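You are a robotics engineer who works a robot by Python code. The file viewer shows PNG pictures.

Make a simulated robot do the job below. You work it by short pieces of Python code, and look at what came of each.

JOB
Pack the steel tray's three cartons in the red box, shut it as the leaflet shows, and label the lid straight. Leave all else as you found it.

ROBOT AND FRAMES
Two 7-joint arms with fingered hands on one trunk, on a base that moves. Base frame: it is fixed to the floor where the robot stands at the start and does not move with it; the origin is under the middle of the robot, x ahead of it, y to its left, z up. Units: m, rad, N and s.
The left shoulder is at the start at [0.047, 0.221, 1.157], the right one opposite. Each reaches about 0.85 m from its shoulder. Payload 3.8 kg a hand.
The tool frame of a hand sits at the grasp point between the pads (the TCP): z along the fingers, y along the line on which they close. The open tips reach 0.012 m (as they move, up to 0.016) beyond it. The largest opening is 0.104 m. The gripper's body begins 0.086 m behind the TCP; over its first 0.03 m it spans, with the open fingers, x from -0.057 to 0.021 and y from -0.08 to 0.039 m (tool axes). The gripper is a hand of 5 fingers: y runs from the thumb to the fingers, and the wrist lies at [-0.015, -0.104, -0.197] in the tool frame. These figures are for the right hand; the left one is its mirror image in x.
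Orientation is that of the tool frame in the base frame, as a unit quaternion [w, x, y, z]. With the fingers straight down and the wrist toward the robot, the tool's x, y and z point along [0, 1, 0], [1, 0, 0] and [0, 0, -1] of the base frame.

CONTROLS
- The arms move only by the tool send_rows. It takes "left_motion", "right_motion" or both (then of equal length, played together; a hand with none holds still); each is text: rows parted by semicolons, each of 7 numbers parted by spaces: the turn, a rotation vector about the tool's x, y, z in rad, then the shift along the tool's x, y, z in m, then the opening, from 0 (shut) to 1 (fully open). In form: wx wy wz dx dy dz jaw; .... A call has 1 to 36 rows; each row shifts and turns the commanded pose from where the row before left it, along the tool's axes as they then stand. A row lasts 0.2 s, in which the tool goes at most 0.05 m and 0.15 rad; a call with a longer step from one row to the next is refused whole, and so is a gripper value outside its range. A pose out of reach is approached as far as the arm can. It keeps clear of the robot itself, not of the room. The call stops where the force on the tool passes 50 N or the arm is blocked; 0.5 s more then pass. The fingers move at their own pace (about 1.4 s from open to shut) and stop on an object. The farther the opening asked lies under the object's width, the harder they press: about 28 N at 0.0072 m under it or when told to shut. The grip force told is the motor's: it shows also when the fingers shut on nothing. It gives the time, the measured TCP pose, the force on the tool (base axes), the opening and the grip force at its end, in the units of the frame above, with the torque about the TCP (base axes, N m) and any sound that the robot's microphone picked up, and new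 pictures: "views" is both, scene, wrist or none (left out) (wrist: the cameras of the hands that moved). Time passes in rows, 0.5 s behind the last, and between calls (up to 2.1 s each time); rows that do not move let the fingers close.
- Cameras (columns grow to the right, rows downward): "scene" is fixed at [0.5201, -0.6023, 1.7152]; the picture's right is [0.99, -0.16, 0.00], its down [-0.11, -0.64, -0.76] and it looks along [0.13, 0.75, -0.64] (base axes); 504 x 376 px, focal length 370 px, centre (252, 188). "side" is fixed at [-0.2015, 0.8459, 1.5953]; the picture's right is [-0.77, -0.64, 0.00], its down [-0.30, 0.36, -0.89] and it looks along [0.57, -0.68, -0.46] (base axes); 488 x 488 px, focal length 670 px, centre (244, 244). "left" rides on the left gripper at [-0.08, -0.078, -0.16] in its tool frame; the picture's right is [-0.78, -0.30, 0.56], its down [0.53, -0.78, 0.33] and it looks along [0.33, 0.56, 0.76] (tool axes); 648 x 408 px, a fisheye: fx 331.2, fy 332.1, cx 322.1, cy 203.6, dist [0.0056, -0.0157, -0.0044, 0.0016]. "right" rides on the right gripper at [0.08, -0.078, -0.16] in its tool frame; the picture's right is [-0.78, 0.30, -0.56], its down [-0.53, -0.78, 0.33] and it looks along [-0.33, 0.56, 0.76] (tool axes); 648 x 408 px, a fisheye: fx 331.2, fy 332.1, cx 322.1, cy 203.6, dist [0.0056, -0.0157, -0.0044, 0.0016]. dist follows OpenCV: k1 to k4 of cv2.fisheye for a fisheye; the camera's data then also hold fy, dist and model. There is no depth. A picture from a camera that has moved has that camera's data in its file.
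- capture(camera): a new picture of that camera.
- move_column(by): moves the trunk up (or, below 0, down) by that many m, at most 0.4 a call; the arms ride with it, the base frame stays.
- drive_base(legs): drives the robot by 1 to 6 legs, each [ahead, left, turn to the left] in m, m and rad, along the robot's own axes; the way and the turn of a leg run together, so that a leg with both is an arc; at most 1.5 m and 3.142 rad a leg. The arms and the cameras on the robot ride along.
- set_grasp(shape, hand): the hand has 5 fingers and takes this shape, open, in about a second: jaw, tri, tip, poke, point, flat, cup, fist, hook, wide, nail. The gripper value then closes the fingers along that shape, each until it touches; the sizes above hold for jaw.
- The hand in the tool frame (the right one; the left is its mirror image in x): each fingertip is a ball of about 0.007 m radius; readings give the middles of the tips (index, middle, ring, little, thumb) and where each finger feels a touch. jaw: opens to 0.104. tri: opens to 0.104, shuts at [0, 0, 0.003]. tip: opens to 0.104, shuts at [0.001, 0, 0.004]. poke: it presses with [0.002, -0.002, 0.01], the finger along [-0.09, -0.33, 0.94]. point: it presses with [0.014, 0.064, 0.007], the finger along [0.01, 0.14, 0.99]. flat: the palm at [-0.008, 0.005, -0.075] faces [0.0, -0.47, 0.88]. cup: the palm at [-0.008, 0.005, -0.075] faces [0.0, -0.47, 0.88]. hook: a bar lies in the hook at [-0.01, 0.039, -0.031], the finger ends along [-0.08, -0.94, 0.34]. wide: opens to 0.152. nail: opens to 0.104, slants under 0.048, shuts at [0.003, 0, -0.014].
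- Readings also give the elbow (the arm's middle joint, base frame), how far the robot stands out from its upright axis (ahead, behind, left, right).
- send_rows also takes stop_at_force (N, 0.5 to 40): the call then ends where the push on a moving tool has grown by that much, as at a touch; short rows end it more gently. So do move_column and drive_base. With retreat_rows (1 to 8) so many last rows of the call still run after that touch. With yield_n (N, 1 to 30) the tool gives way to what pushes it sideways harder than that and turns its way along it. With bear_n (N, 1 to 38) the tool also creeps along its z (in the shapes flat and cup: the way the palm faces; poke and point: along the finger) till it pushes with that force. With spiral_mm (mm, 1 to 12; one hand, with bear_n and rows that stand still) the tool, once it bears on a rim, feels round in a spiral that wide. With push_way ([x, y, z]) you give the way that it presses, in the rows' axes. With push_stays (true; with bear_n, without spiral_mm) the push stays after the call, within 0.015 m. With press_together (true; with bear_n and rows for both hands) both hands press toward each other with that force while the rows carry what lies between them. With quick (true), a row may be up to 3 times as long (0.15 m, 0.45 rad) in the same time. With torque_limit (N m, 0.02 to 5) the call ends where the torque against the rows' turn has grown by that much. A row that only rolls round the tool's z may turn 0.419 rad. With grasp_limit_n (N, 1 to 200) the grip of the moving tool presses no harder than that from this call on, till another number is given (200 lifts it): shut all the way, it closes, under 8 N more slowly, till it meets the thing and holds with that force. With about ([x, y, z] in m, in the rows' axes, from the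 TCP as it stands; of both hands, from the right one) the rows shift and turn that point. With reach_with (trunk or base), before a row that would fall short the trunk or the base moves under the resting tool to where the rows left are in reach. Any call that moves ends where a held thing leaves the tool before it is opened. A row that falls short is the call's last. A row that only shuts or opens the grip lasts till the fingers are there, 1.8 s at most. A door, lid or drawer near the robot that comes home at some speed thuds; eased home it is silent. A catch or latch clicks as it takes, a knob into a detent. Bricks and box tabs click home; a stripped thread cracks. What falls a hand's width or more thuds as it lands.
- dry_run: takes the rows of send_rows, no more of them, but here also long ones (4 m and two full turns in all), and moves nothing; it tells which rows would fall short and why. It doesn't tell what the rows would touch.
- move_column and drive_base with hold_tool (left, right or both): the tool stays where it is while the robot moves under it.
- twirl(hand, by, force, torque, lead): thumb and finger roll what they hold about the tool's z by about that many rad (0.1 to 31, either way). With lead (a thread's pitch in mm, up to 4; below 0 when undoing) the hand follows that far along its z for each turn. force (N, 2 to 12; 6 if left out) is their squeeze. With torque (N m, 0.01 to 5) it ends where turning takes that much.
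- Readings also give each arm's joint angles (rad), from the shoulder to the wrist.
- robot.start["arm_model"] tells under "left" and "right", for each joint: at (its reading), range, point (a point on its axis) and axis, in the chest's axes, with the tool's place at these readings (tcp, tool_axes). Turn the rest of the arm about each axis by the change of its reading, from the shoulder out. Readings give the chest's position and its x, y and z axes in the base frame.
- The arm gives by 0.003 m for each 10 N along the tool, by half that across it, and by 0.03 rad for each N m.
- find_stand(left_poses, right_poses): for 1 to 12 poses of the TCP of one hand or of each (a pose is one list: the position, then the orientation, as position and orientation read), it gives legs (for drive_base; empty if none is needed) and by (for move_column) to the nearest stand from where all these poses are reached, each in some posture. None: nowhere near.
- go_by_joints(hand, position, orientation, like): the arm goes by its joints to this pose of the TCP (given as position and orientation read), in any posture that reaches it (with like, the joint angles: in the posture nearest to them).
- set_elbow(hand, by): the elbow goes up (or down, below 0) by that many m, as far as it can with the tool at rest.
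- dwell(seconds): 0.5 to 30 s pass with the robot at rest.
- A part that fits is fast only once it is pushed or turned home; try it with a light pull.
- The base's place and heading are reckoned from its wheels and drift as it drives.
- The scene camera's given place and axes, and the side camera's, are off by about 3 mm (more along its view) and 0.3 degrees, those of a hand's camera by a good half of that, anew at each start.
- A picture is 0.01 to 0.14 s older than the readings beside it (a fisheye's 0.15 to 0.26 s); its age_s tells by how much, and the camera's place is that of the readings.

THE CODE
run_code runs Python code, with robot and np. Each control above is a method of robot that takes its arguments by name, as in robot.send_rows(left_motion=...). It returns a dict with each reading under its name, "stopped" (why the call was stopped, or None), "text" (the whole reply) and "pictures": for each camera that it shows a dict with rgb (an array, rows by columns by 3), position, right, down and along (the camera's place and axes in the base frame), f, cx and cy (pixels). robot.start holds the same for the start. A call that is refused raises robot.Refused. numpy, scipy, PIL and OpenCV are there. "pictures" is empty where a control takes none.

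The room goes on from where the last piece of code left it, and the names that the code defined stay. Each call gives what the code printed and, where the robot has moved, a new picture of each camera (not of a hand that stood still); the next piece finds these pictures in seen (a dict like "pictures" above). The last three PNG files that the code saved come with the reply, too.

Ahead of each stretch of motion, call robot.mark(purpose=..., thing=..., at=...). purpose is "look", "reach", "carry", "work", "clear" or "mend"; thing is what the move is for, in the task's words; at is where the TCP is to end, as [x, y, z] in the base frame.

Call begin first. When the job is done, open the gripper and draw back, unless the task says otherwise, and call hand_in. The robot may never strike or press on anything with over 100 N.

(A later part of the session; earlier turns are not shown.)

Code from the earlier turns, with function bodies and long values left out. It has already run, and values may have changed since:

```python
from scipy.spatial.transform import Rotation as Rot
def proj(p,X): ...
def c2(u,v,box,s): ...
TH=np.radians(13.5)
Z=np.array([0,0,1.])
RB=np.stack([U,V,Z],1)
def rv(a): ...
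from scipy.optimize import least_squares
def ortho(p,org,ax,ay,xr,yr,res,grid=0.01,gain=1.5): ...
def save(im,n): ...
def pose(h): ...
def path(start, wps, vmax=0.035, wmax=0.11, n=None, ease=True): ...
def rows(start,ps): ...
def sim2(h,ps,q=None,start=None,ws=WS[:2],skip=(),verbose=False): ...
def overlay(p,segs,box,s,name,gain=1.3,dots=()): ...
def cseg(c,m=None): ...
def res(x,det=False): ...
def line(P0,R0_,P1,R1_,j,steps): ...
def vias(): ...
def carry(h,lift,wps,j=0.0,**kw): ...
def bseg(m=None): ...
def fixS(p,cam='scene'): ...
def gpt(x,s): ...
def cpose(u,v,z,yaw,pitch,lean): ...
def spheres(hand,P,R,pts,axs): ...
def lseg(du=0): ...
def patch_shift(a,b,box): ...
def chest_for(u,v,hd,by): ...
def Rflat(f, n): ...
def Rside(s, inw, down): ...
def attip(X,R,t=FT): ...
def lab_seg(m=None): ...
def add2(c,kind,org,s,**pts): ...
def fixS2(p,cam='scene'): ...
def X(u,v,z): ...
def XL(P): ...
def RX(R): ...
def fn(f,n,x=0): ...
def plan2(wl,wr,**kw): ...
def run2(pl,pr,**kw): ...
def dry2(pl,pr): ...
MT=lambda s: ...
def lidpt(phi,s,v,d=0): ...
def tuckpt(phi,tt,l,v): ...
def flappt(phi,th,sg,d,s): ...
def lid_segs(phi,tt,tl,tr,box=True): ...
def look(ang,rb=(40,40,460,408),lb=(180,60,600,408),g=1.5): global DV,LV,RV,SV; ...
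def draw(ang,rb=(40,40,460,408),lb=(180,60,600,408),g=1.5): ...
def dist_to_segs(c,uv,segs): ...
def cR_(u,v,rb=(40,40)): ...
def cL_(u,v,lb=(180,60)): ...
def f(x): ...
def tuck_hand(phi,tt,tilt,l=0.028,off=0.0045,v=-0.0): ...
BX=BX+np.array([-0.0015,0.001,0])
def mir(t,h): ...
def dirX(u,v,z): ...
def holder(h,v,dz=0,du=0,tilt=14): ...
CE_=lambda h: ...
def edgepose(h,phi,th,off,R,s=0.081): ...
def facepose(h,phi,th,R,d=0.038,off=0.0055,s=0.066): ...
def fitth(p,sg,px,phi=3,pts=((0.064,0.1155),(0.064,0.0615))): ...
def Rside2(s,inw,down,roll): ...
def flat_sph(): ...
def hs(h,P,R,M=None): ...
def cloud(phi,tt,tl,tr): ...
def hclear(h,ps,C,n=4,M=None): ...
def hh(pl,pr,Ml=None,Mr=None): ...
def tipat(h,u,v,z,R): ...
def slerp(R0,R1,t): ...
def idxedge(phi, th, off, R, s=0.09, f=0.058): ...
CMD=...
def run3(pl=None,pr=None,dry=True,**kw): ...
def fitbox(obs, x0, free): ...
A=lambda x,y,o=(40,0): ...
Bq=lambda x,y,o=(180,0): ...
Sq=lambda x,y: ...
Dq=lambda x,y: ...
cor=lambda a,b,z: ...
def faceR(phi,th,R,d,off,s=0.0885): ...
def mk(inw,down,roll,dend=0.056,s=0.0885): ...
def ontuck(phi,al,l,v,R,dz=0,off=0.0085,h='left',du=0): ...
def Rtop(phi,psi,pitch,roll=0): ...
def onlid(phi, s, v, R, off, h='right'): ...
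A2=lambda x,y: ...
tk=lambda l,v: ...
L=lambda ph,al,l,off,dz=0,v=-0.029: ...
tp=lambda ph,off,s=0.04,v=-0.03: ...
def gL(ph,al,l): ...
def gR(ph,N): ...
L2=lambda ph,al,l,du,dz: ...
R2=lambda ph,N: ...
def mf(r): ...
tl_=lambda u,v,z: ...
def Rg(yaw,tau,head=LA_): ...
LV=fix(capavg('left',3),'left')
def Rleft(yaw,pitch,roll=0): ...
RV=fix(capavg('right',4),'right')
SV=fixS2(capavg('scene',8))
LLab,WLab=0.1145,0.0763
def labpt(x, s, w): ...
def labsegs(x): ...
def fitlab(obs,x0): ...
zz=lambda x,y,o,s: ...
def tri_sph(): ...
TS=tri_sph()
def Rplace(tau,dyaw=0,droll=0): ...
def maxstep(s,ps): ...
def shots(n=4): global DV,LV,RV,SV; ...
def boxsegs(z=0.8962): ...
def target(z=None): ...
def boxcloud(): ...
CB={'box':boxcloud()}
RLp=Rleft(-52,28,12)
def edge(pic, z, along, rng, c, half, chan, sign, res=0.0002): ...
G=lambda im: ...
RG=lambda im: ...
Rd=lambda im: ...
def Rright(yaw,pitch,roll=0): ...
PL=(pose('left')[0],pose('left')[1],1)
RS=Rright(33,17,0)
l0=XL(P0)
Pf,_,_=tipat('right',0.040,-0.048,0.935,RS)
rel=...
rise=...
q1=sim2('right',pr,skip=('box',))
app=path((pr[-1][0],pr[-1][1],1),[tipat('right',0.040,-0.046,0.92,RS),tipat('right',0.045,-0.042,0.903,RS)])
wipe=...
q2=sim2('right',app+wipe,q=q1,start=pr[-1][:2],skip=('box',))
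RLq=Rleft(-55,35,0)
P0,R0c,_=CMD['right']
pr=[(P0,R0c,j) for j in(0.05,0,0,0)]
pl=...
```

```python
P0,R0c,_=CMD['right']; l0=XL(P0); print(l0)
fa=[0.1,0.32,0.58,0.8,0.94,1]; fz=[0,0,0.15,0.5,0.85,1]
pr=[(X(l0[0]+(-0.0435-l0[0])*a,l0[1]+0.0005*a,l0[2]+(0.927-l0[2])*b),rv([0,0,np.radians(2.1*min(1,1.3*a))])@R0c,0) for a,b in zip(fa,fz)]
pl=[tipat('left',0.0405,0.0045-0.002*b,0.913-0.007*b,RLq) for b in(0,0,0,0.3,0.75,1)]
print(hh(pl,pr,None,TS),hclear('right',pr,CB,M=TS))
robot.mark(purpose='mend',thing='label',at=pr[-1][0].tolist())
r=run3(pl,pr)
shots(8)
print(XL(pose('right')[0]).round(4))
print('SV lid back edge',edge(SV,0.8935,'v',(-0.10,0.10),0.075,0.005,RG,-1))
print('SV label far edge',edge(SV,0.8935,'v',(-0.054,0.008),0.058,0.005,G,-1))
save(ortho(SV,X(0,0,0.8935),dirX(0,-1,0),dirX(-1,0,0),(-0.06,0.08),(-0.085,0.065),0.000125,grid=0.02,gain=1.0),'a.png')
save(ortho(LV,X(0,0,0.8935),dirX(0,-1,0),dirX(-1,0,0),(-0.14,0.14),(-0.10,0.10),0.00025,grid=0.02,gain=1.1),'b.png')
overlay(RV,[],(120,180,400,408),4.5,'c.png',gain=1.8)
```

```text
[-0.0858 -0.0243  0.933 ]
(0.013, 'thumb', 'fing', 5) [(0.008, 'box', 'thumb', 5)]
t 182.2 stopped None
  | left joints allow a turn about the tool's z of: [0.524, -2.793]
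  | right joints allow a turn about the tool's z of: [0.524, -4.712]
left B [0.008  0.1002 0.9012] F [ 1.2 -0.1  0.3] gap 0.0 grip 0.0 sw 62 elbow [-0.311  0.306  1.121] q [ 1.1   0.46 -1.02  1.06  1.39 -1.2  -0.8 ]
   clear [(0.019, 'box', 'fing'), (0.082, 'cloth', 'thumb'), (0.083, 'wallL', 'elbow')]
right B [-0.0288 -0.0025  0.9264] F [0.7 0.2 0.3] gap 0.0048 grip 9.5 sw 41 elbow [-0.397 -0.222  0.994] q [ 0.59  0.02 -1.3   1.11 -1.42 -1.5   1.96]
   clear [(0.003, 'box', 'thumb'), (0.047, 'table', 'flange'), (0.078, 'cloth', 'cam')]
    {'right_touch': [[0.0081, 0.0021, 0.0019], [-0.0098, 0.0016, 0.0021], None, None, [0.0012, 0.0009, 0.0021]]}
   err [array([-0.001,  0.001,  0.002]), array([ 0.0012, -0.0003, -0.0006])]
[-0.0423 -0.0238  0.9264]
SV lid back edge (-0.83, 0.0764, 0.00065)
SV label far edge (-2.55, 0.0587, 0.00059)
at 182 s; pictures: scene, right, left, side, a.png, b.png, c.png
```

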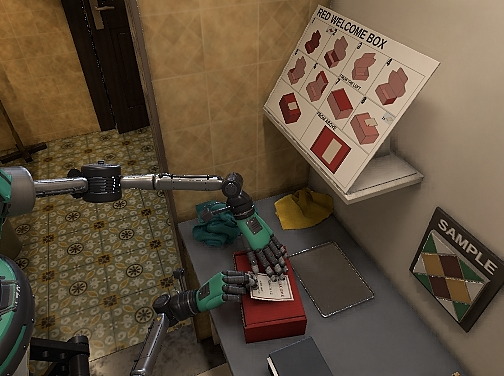

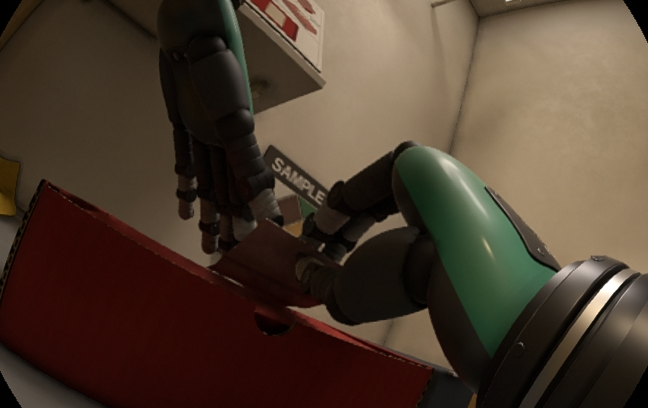

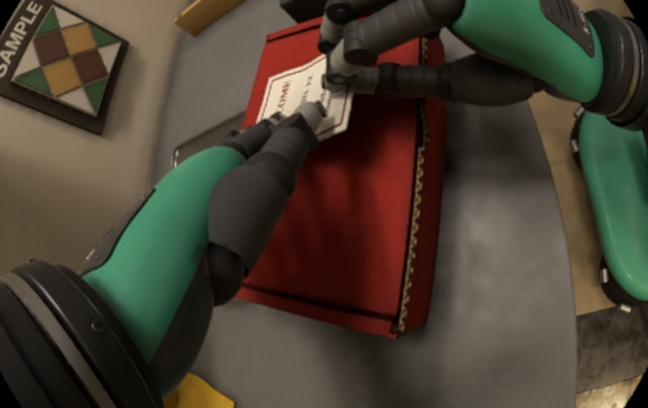

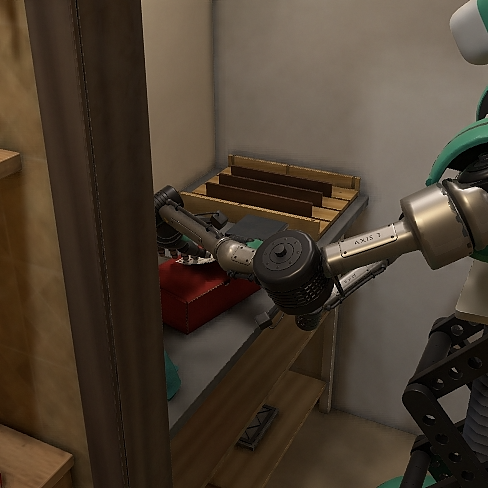

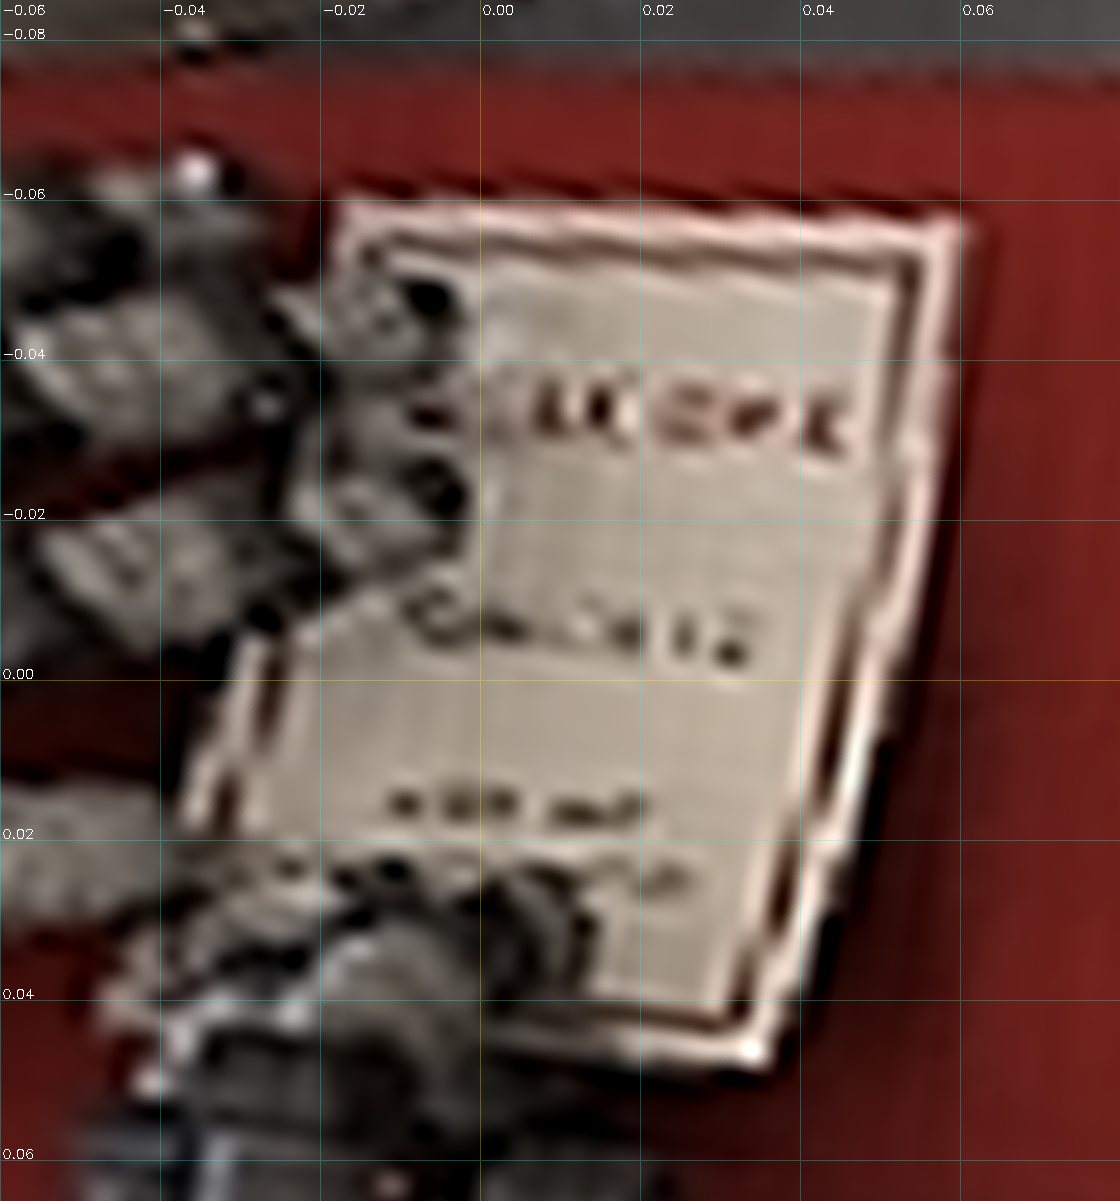

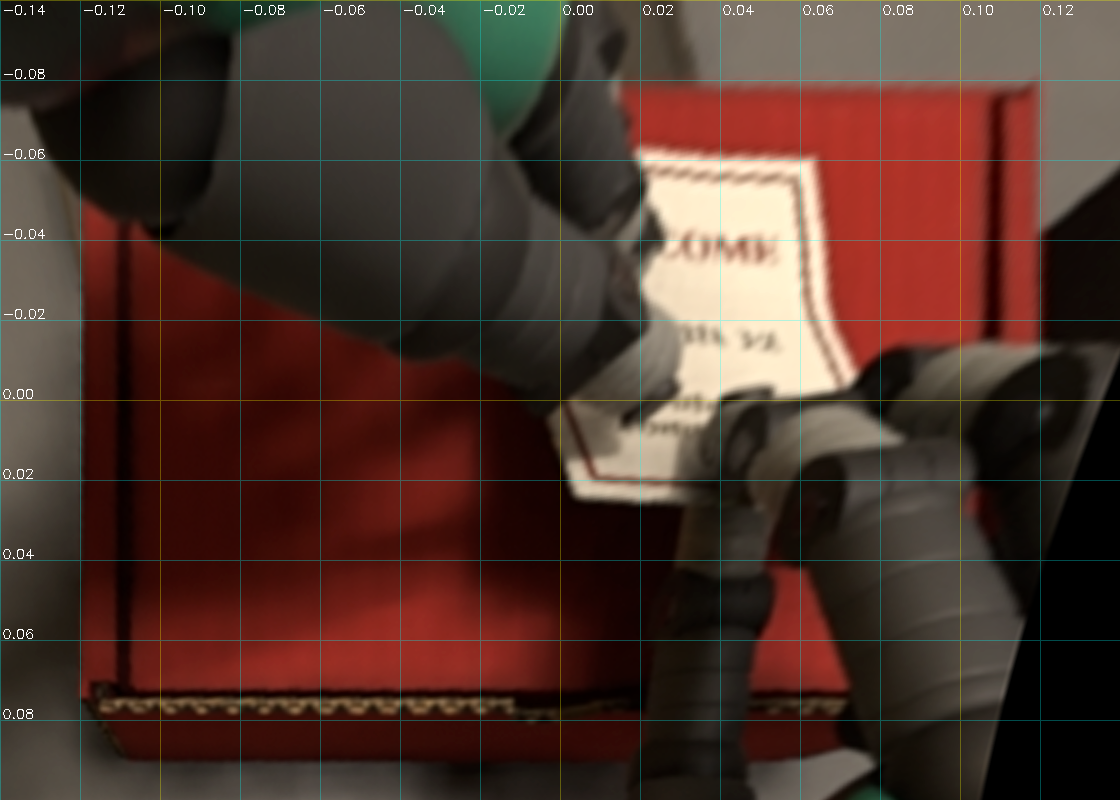

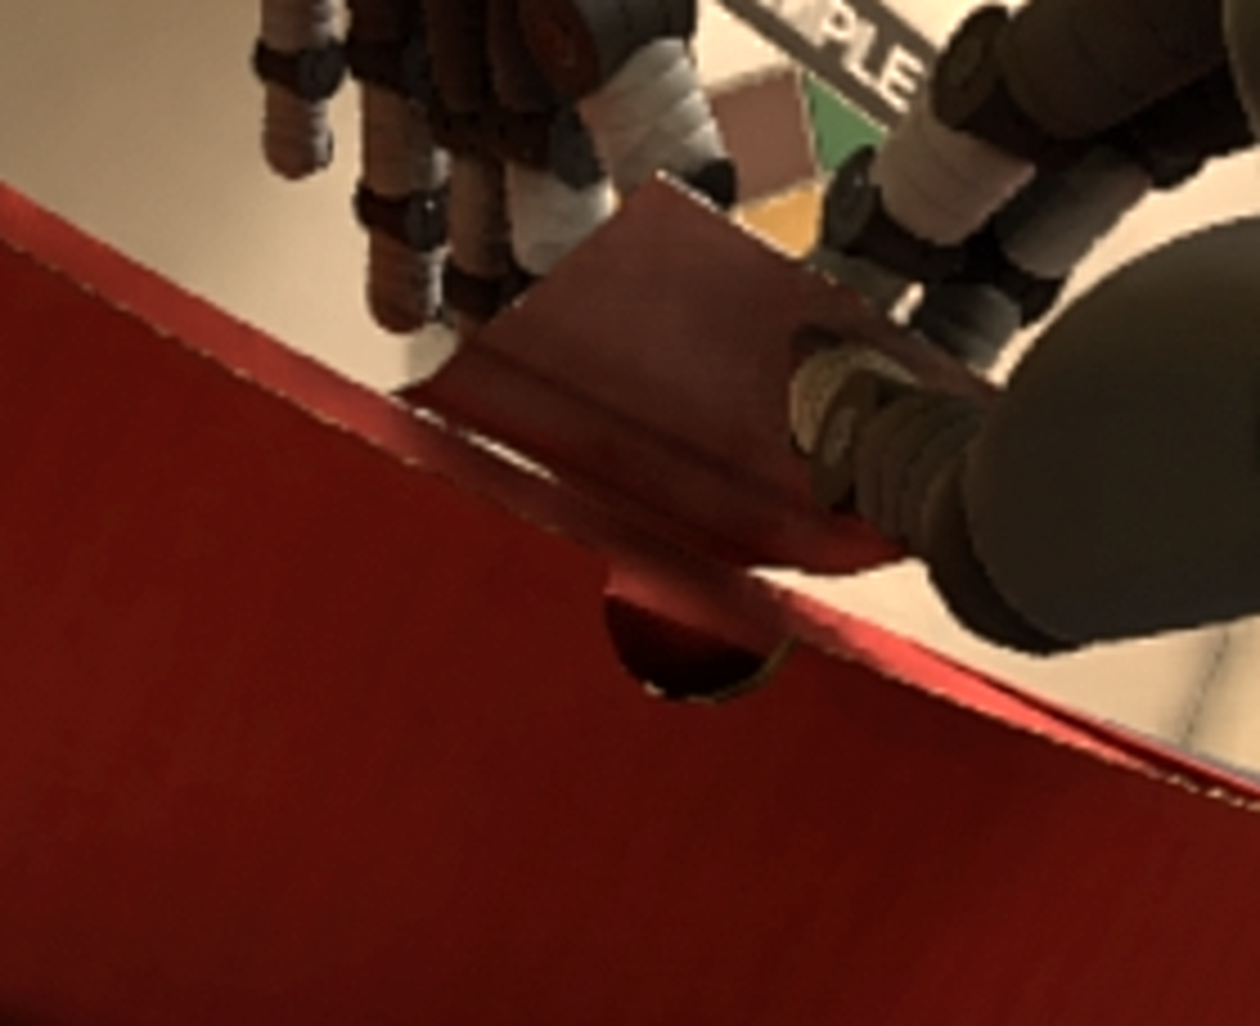

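```python
def osv(pic,x,y,x0,y0,res): return np.ravel(proj(pic,X(-(y0+y*res),-(x0+x*res),0.8935)))[:2]
def tri(obs,x0):
    s=least_squares(lambda x:np.concatenate([np.ravel(proj(p,X(*x)))[:2]-px for p,px in obs]),x0,x_scale=1e-3); return s.x.round(4),s.fun.round(1)
sv=lambda x,y:(SV,osv(SV,x,y,-0.06,-0.085,0.000125)); lv=lambda x,y:(LV,osv(LV,x,y,-0.14,-0.10,0.00025)); rvv=lambda x,y:(RV,np.array(c2(x,y,(120,180),4.5)))
print('NL',tri([sv(105,1022),lv(577,497),rvv(660,172)],[-0.05,0.018,0.935]))
print('FL',tri([sv(347,203),rvv(385,392)],[0.058,0.018,0.895]))
print('FR',tri([sv(958,225),lv(815,157)],[0.058,-0.058,0.895]))
# near-right corner: on the scene ray, at the label's width from the near-left corner
NL=tri([sv(105,1022),lv(577,497),rvv(660,172)],[-0.05,0.018,0.935])[0]
s=least_squares(lambda x:np.r_[np.ravel(proj(SV,X(*x)))[:2]-sv(763,1065)[1],1000*(np.linalg.norm(x-NL)-WLab)],[-0.05,-0.058,0.93],x_scale=1e-3); print('NR',s.x.round(4))
print('tips',np.array(r['right_fingertips']).round(4).tolist()); print('R err',np.degrees(RB.T@Rot.from_matrix(pose('right')[1]@CMD['right'][1].T).as_rotvec()).round(2))
print('tool x in box',(rv([0,0,-TH-BX[2]])@pose('right')[1]).round(3))
overlay(RV,[],(100,200,420,400),4.2,'c.png',gain=2.2)
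```

```text
NL (array([-0.049 ,  0.0175,  0.9351]), array([-0.8, -0.4, -0.3,  0.7,  0.8,  0.3]))
FL (array([0.0596, 0.017 , 0.8956]), array([ 0. , -0.6,  0.1,  0.2]))
FR (array([ 0.0571, -0.061 ,  0.8967]), array([ 0.3, -0.3,  0.1, -0. ]))
NR [-0.0518 -0.0585  0.9295]
tips [[0.0079, 0.007, 0.0036], [-0.0089, 0.0073, 0.0031], [-0.0251, -0.0041, -0.066], [-0.0367, -0.0053, -0.0706], [0.001, -0.0049, 0.0007]]
R err [ 0.09 -0.02 -0.34]
tool x in box [[ 0.03   0.276  0.961]
 [ 0.998 -0.059 -0.014]
 [ 0.052  0.959 -0.277]]
at 182 s; pictures: c.png
```

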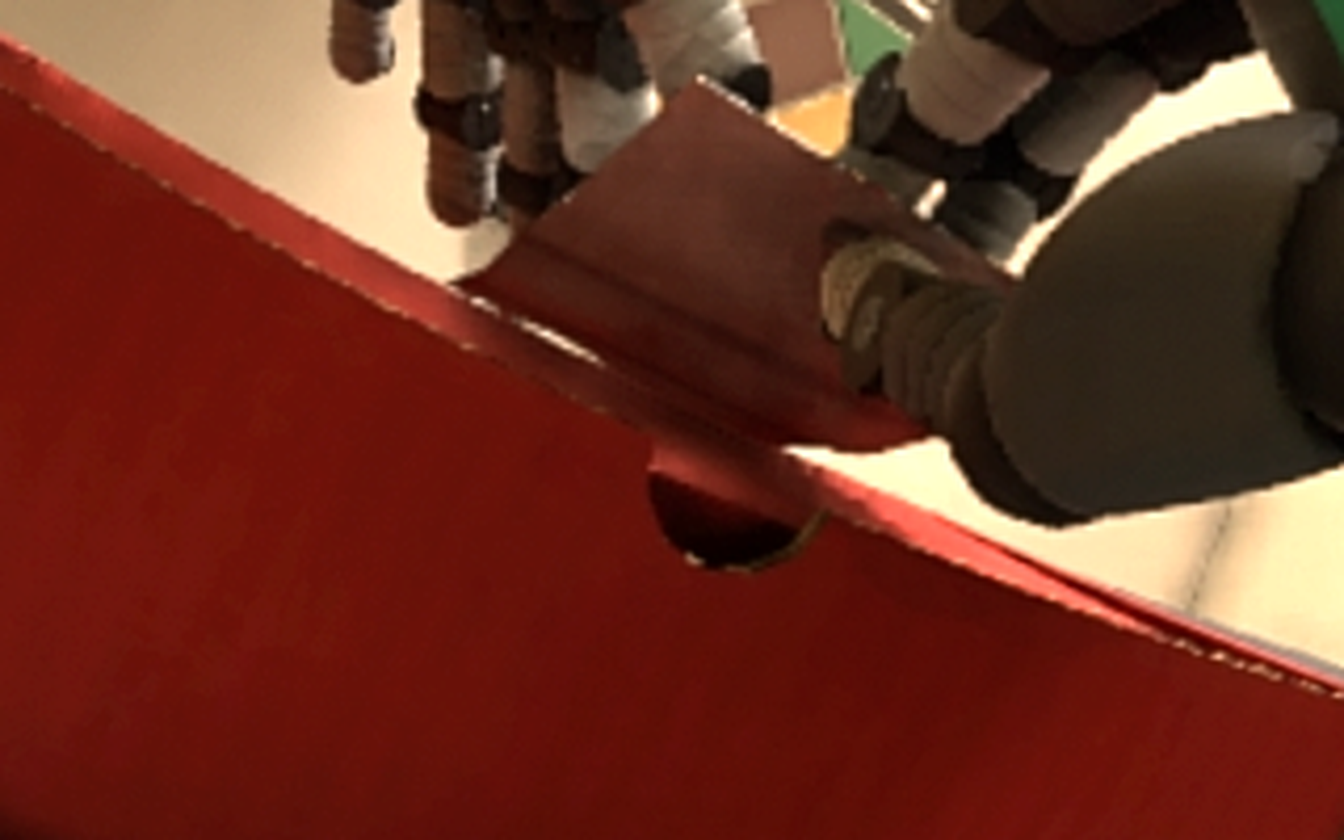

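```python
P0,R0c,_=CMD['right']; l0=XL(P0)
w=dirX(1,0,0)*np.radians(-4.0)+Z*np.radians(2.0)
pr=[(X(l0[0],l0[1]+0.0008*a,l0[2]),rv(w*a)@R0c,0) for a in(0.45,0.85,1)]
print(hh([CMD['left']]*3,pr,None,TS),hclear('right',pr,CB,M=TS))
robot.mark(purpose='mend',thing='label',at=pr[-1][0].tolist())
r=run3(None,pr)
shots(8)
print(XL(pose('right')[0]).round(4))
print('SV lid back edge',edge(SV,0.8935,'v',(-0.10,0.02),0.075,0.005,RG,-1))
print('SV label far edge',edge(SV,0.8935,'v',(-0.054,0.008),0.058,0.005,G,-1))
save(ortho(SV,X(0,0,0.8935),dirX(0,-1,0),dirX(-1,0,0),(-0.06,0.08),(-0.085,0.065),0.000125,grid=0.02,gain=1.0),'a.png')
save(ortho(LV,X(0,0,0.8935),dirX(0,-1,0),dirX(-1,0,0),(-0.14,0.14),(-0.10,0.10),0.00025,grid=0.02,gain=1.1),'b.png')
overlay(RV,[],(120,180,400,408),4.5,'c.png',gain=1.8)
```

```text
(0.012, 'thumb', 'fing', 2) [(0.008, 'box', 'thumb', 0)]
t 183.0 stopped None
  | right joints allow a turn about the tool's z of: [0.698, -5.061]
left B [0.0081 0.1002 0.9012] F [-0.1  0.2  0.6] gap 0.0 grip 0.2 sw 62 elbow [-0.313  0.307  1.123] q [ 1.1   0.46 -1.02  1.06  1.39 -1.2  -0.8 ]
   clear [(0.018, 'box', 'fing'), (0.081, 'cloth', 'thumb'), (0.084, 'wallL', 'elbow')]
right B [-0.0288 -0.002   0.9265] F [-0.2 -0.1  0.2] gap 0.0048 grip 8.9 sw 45 elbow [-0.392 -0.235  1.001] q [ 0.61  0.07 -1.35  1.16 -1.4  -1.47  1.9 ]
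   clear [(0.005, 'box', 'thumb'), (0.049, 'table', 'flange'), (0.087, 'cloth', 'cam')]
    {'right_touch': [[0.008, 0.002, 0.0019], [-0.0108, 0.0008, 0.0022], None, None, [0.0012, 0.0015, 0.0021]]}
   err [array([-0.0009,  0.0009,  0.002 ]), array([ 0.001 , -0.0007, -0.0005])]
[-0.0424 -0.0234  0.9265]
SV lid back edge (-0.5, 0.0758, 0.00045)
SV label far edge (-0.18, 0.0585, 0.00032)
at 183 s; pictures: scene, right, side, a.png, b.png, c.png
```

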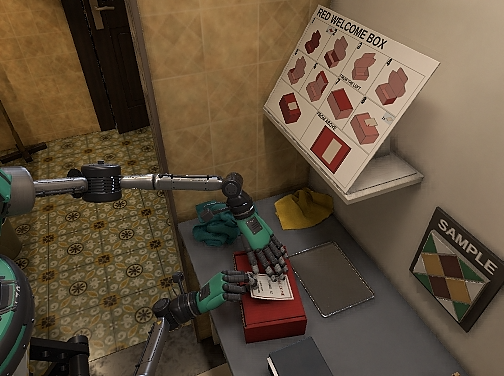

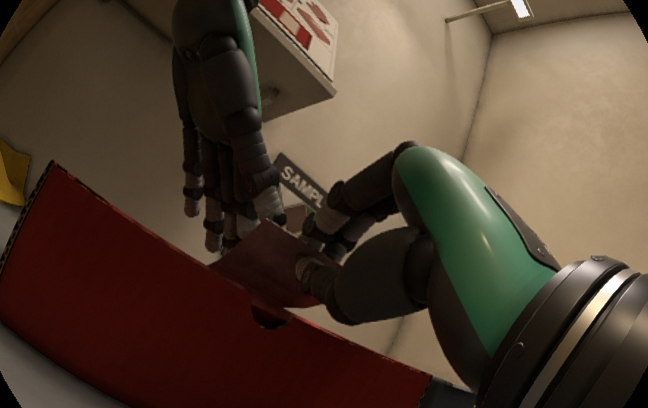

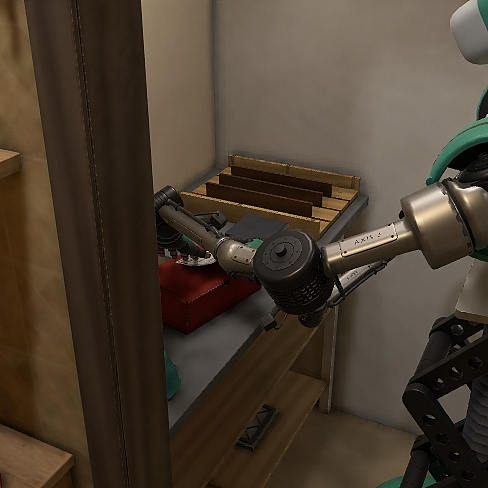

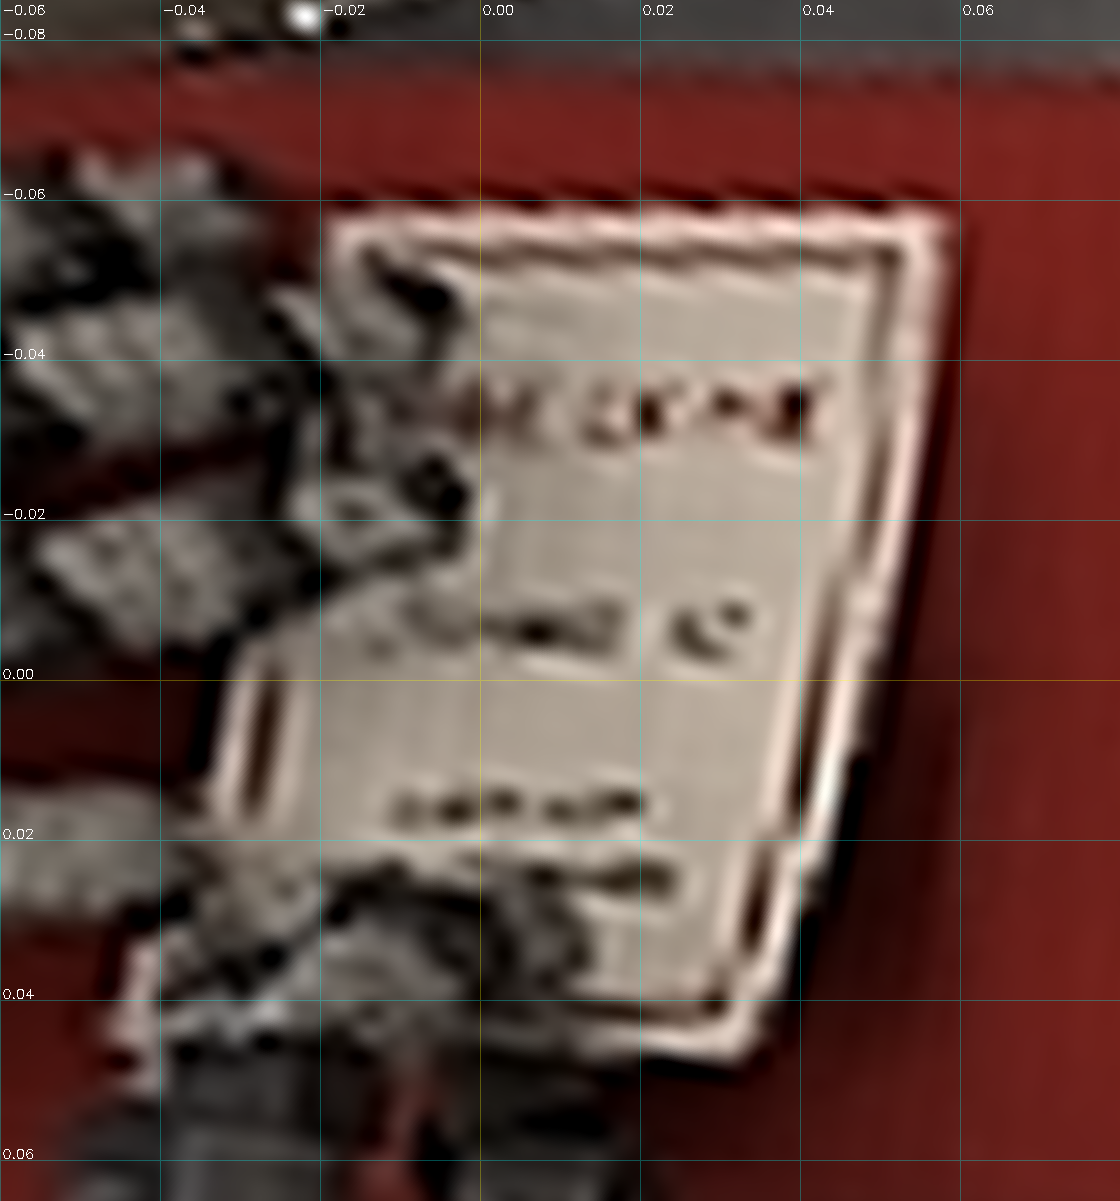

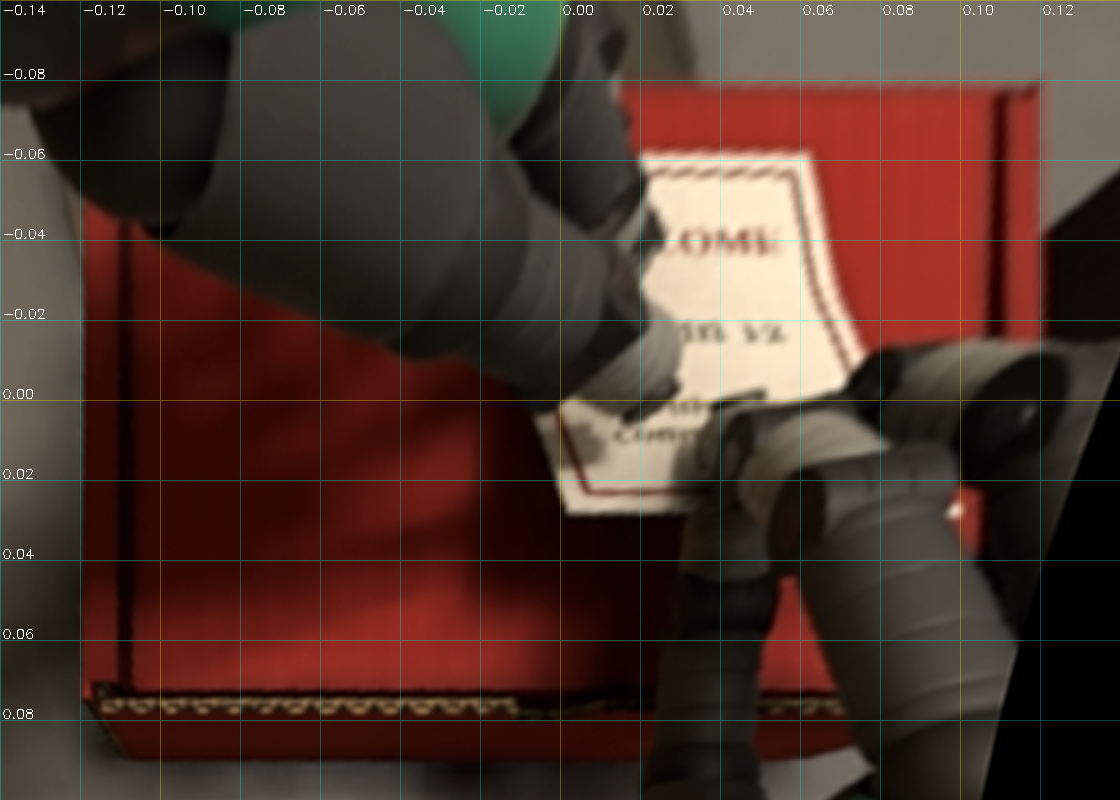

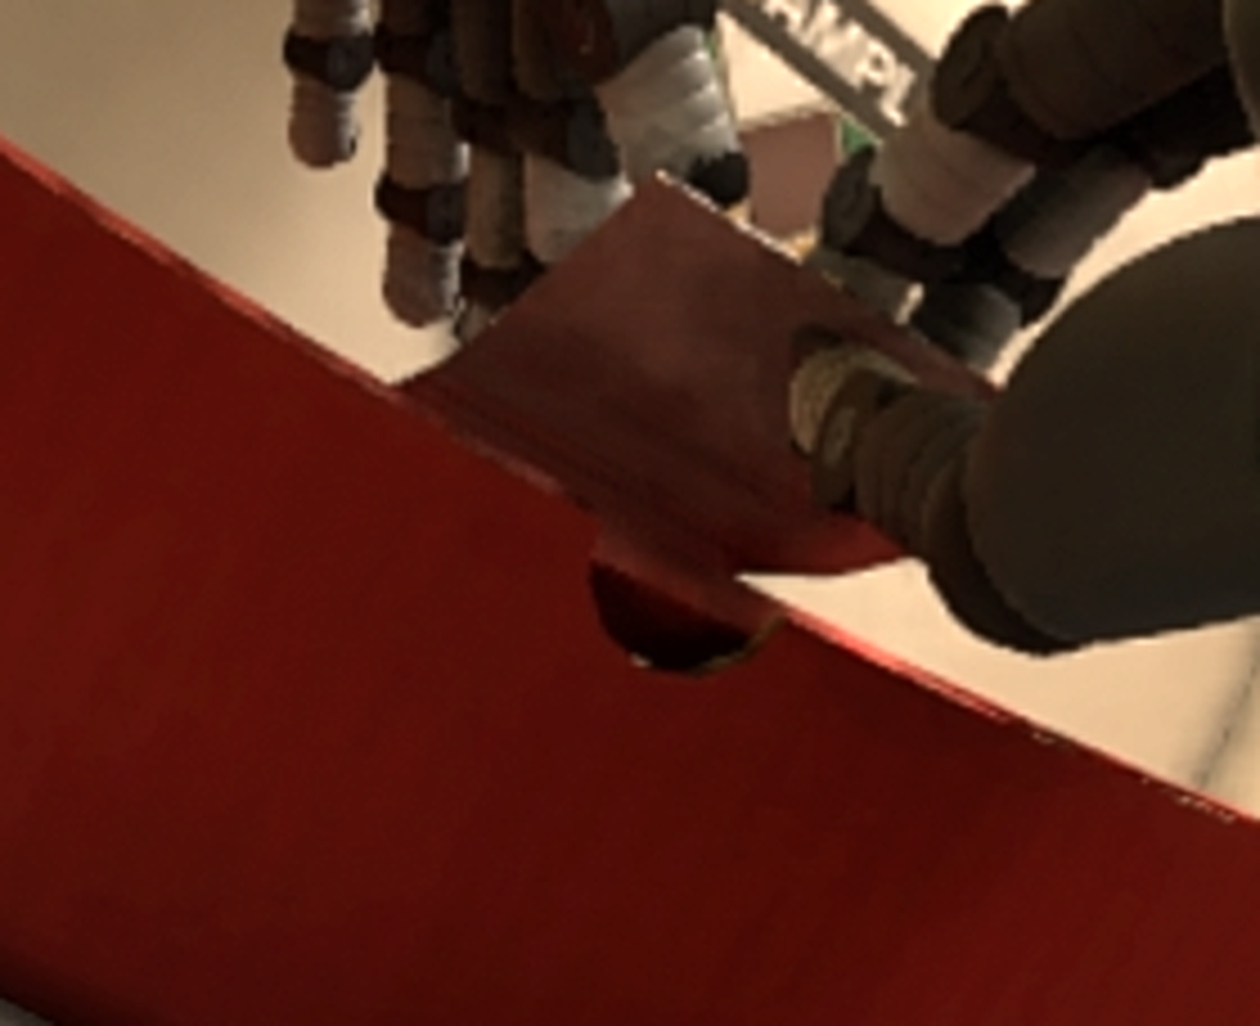

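```python
pl=[tipat('left',0.0405,0.002,z,RLq) for z in(0.902,0.897,0.893,0.890,0.889,0.889,0.889)]
robot.mark(purpose='work',thing='label',at=pl[-1][0].tolist())
r=run3(pl,None); mf(r)
shots(6)
print('SV label far edge',edge(SV,0.8935,'v',(-0.054,0.0),0.056,0.005,G,-1))
a=ortho(SV,X(0,0,0.8935),dirX(0,-1,0),dirX(-1,0,0),(-0.06,0.08),(-0.085,0.075),0.0002,grid=0.02,gain=1.0)
ok=r['stopped'] is None and r['left_mean force'][2]>5
if ok:
    P0,R0c,_=CMD['right']
    robot.mark(purpose='clear',thing='label',at=P0.tolist())
    r=run3(None,[(P0,R0c,0.2)]); 
    shots(6)
    print('SV label far edge',edge(SV,0.8935,'v',(-0.054,0.0),0.056,0.005,G,-1), np.array(r['right_fingertips']).round(4).tolist())
b=ortho(SV,X(0,0,0.8935),dirX(0,-1,0),dirX(-1,0,0),(-0.06,0.08),(-0.085,0.075),0.0002,grid=0.02,gain=1.0)
save(np.hstack([a,b]),'a.png')
overlay(LV,[],(230,0,480,200),5,'b.png',gain=1.1)
overlay(RV,[],(120,180,400,408),4.5,'c.png',gain=1.8)
```

```text
t 184.5 stopped None
  | left joints allow a turn about the tool's z of: [0.349, -2.618]
left B [0.0085 0.0985 0.8891] F [-1.6  1.7  6.4] gap 0.0 grip 0.0 sw 61 elbow [-0.314  0.302  1.115] q [ 1.08  0.45 -1.01  1.04  1.4  -1.16 -0.84]
   clear [(0.009, 'box', 'fing'), (0.073, 'cloth', 'thumb'), (0.082, 'table', 'fing')]
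    {'left_mean force': [-2.3, 2.22, 6.95], 'left_touch': [None, [0.0096, 0.1094, -0.0184], None, None, None]}
right B [-0.0287 -0.0019  0.9266] F [ 1.5 -0.6  0.3] gap 0.0046 grip 8.7 sw 45 elbow [-0.392 -0.236  0.998] q [ 0.61  0.07 -1.35  1.16 -1.4  -1.47  1.9 ]
   clear [(0.004, 'box', 'thumb'), (0.049, 'table', 'flange'), (0.085, 'cloth', 'cam')]
    {'right_mean force': [1.78, -0.17, 0.01], 'right_touch': [[0.0079, 0.0008, 0.0019], [-0.0091, 0.0015, 0.0017], None, None, [0.0006, 0.0015, 0.001]]}
   err [array([-0.0004, -0.0002,  0.0069]), array([ 0.001 , -0.0006, -0.0004])]
left mean [-2.32  2.2   6.95]
right mean [ 1.78 -0.16  0.01]
SV label far edge (-0.73, 0.0551, 0.00031)
t 186.0 stopped None
  | right joints allow a turn about the tool's z of: [0.698, -5.061]
left B [0.0083 0.0978 0.8894] F [-0.1 -0.9  8.1] gap 0.0 grip 0.1 sw 61 elbow [-0.314  0.301  1.113] q [ 1.08  0.45 -1.01  1.04  1.4  -1.16 -0.84]
   clear [(0.009, 'box', 'fing'), (0.074, 'cloth', 'thumb'), (0.082, 'table', 'fing')]
    {'left_mean force': [-1.33, 0.85, 7.44], 'left_touch': [None, [0.0114, 0.1072, -0.0159], None, None, None]}
right B [-0.0305 -0.0008  0.9266] F [-0.8  1.5  1.6] gap 0.0234 grip 0.1 sw 45 elbow [-0.391 -0.237  1.001] q [ 0.61  0.07 -1.35  1.16 -1.4  -1.47  1.9 ]
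   clear [(0.006, 'box', 'thumb'), (0.051, 'table', 'flange'), (0.086, 'cloth', 'cam')]
    {'right_mean force': [0.4, 0.38, -0.08], 'right_touch': [None, None, None, None, [0.0001, -0.0156, 0.0061]]}
   err [array([-0.0007, -0.001 ,  0.0072]), array([-0.0008,  0.0006, -0.0004])]
SV label far edge (-0.43, 0.0551, 0.00029) [[0.0081, 0.0169, 0.004], [-0.009, 0.0172, 0.004], [-0.0248, -0.0057, -0.0568], [-0.0372, -0.0066, -0.0631], [0.0005, -0.0219, 0.003]]
at 186 s; pictures: scene, right, left, side, a.png, b.png, c.png
```

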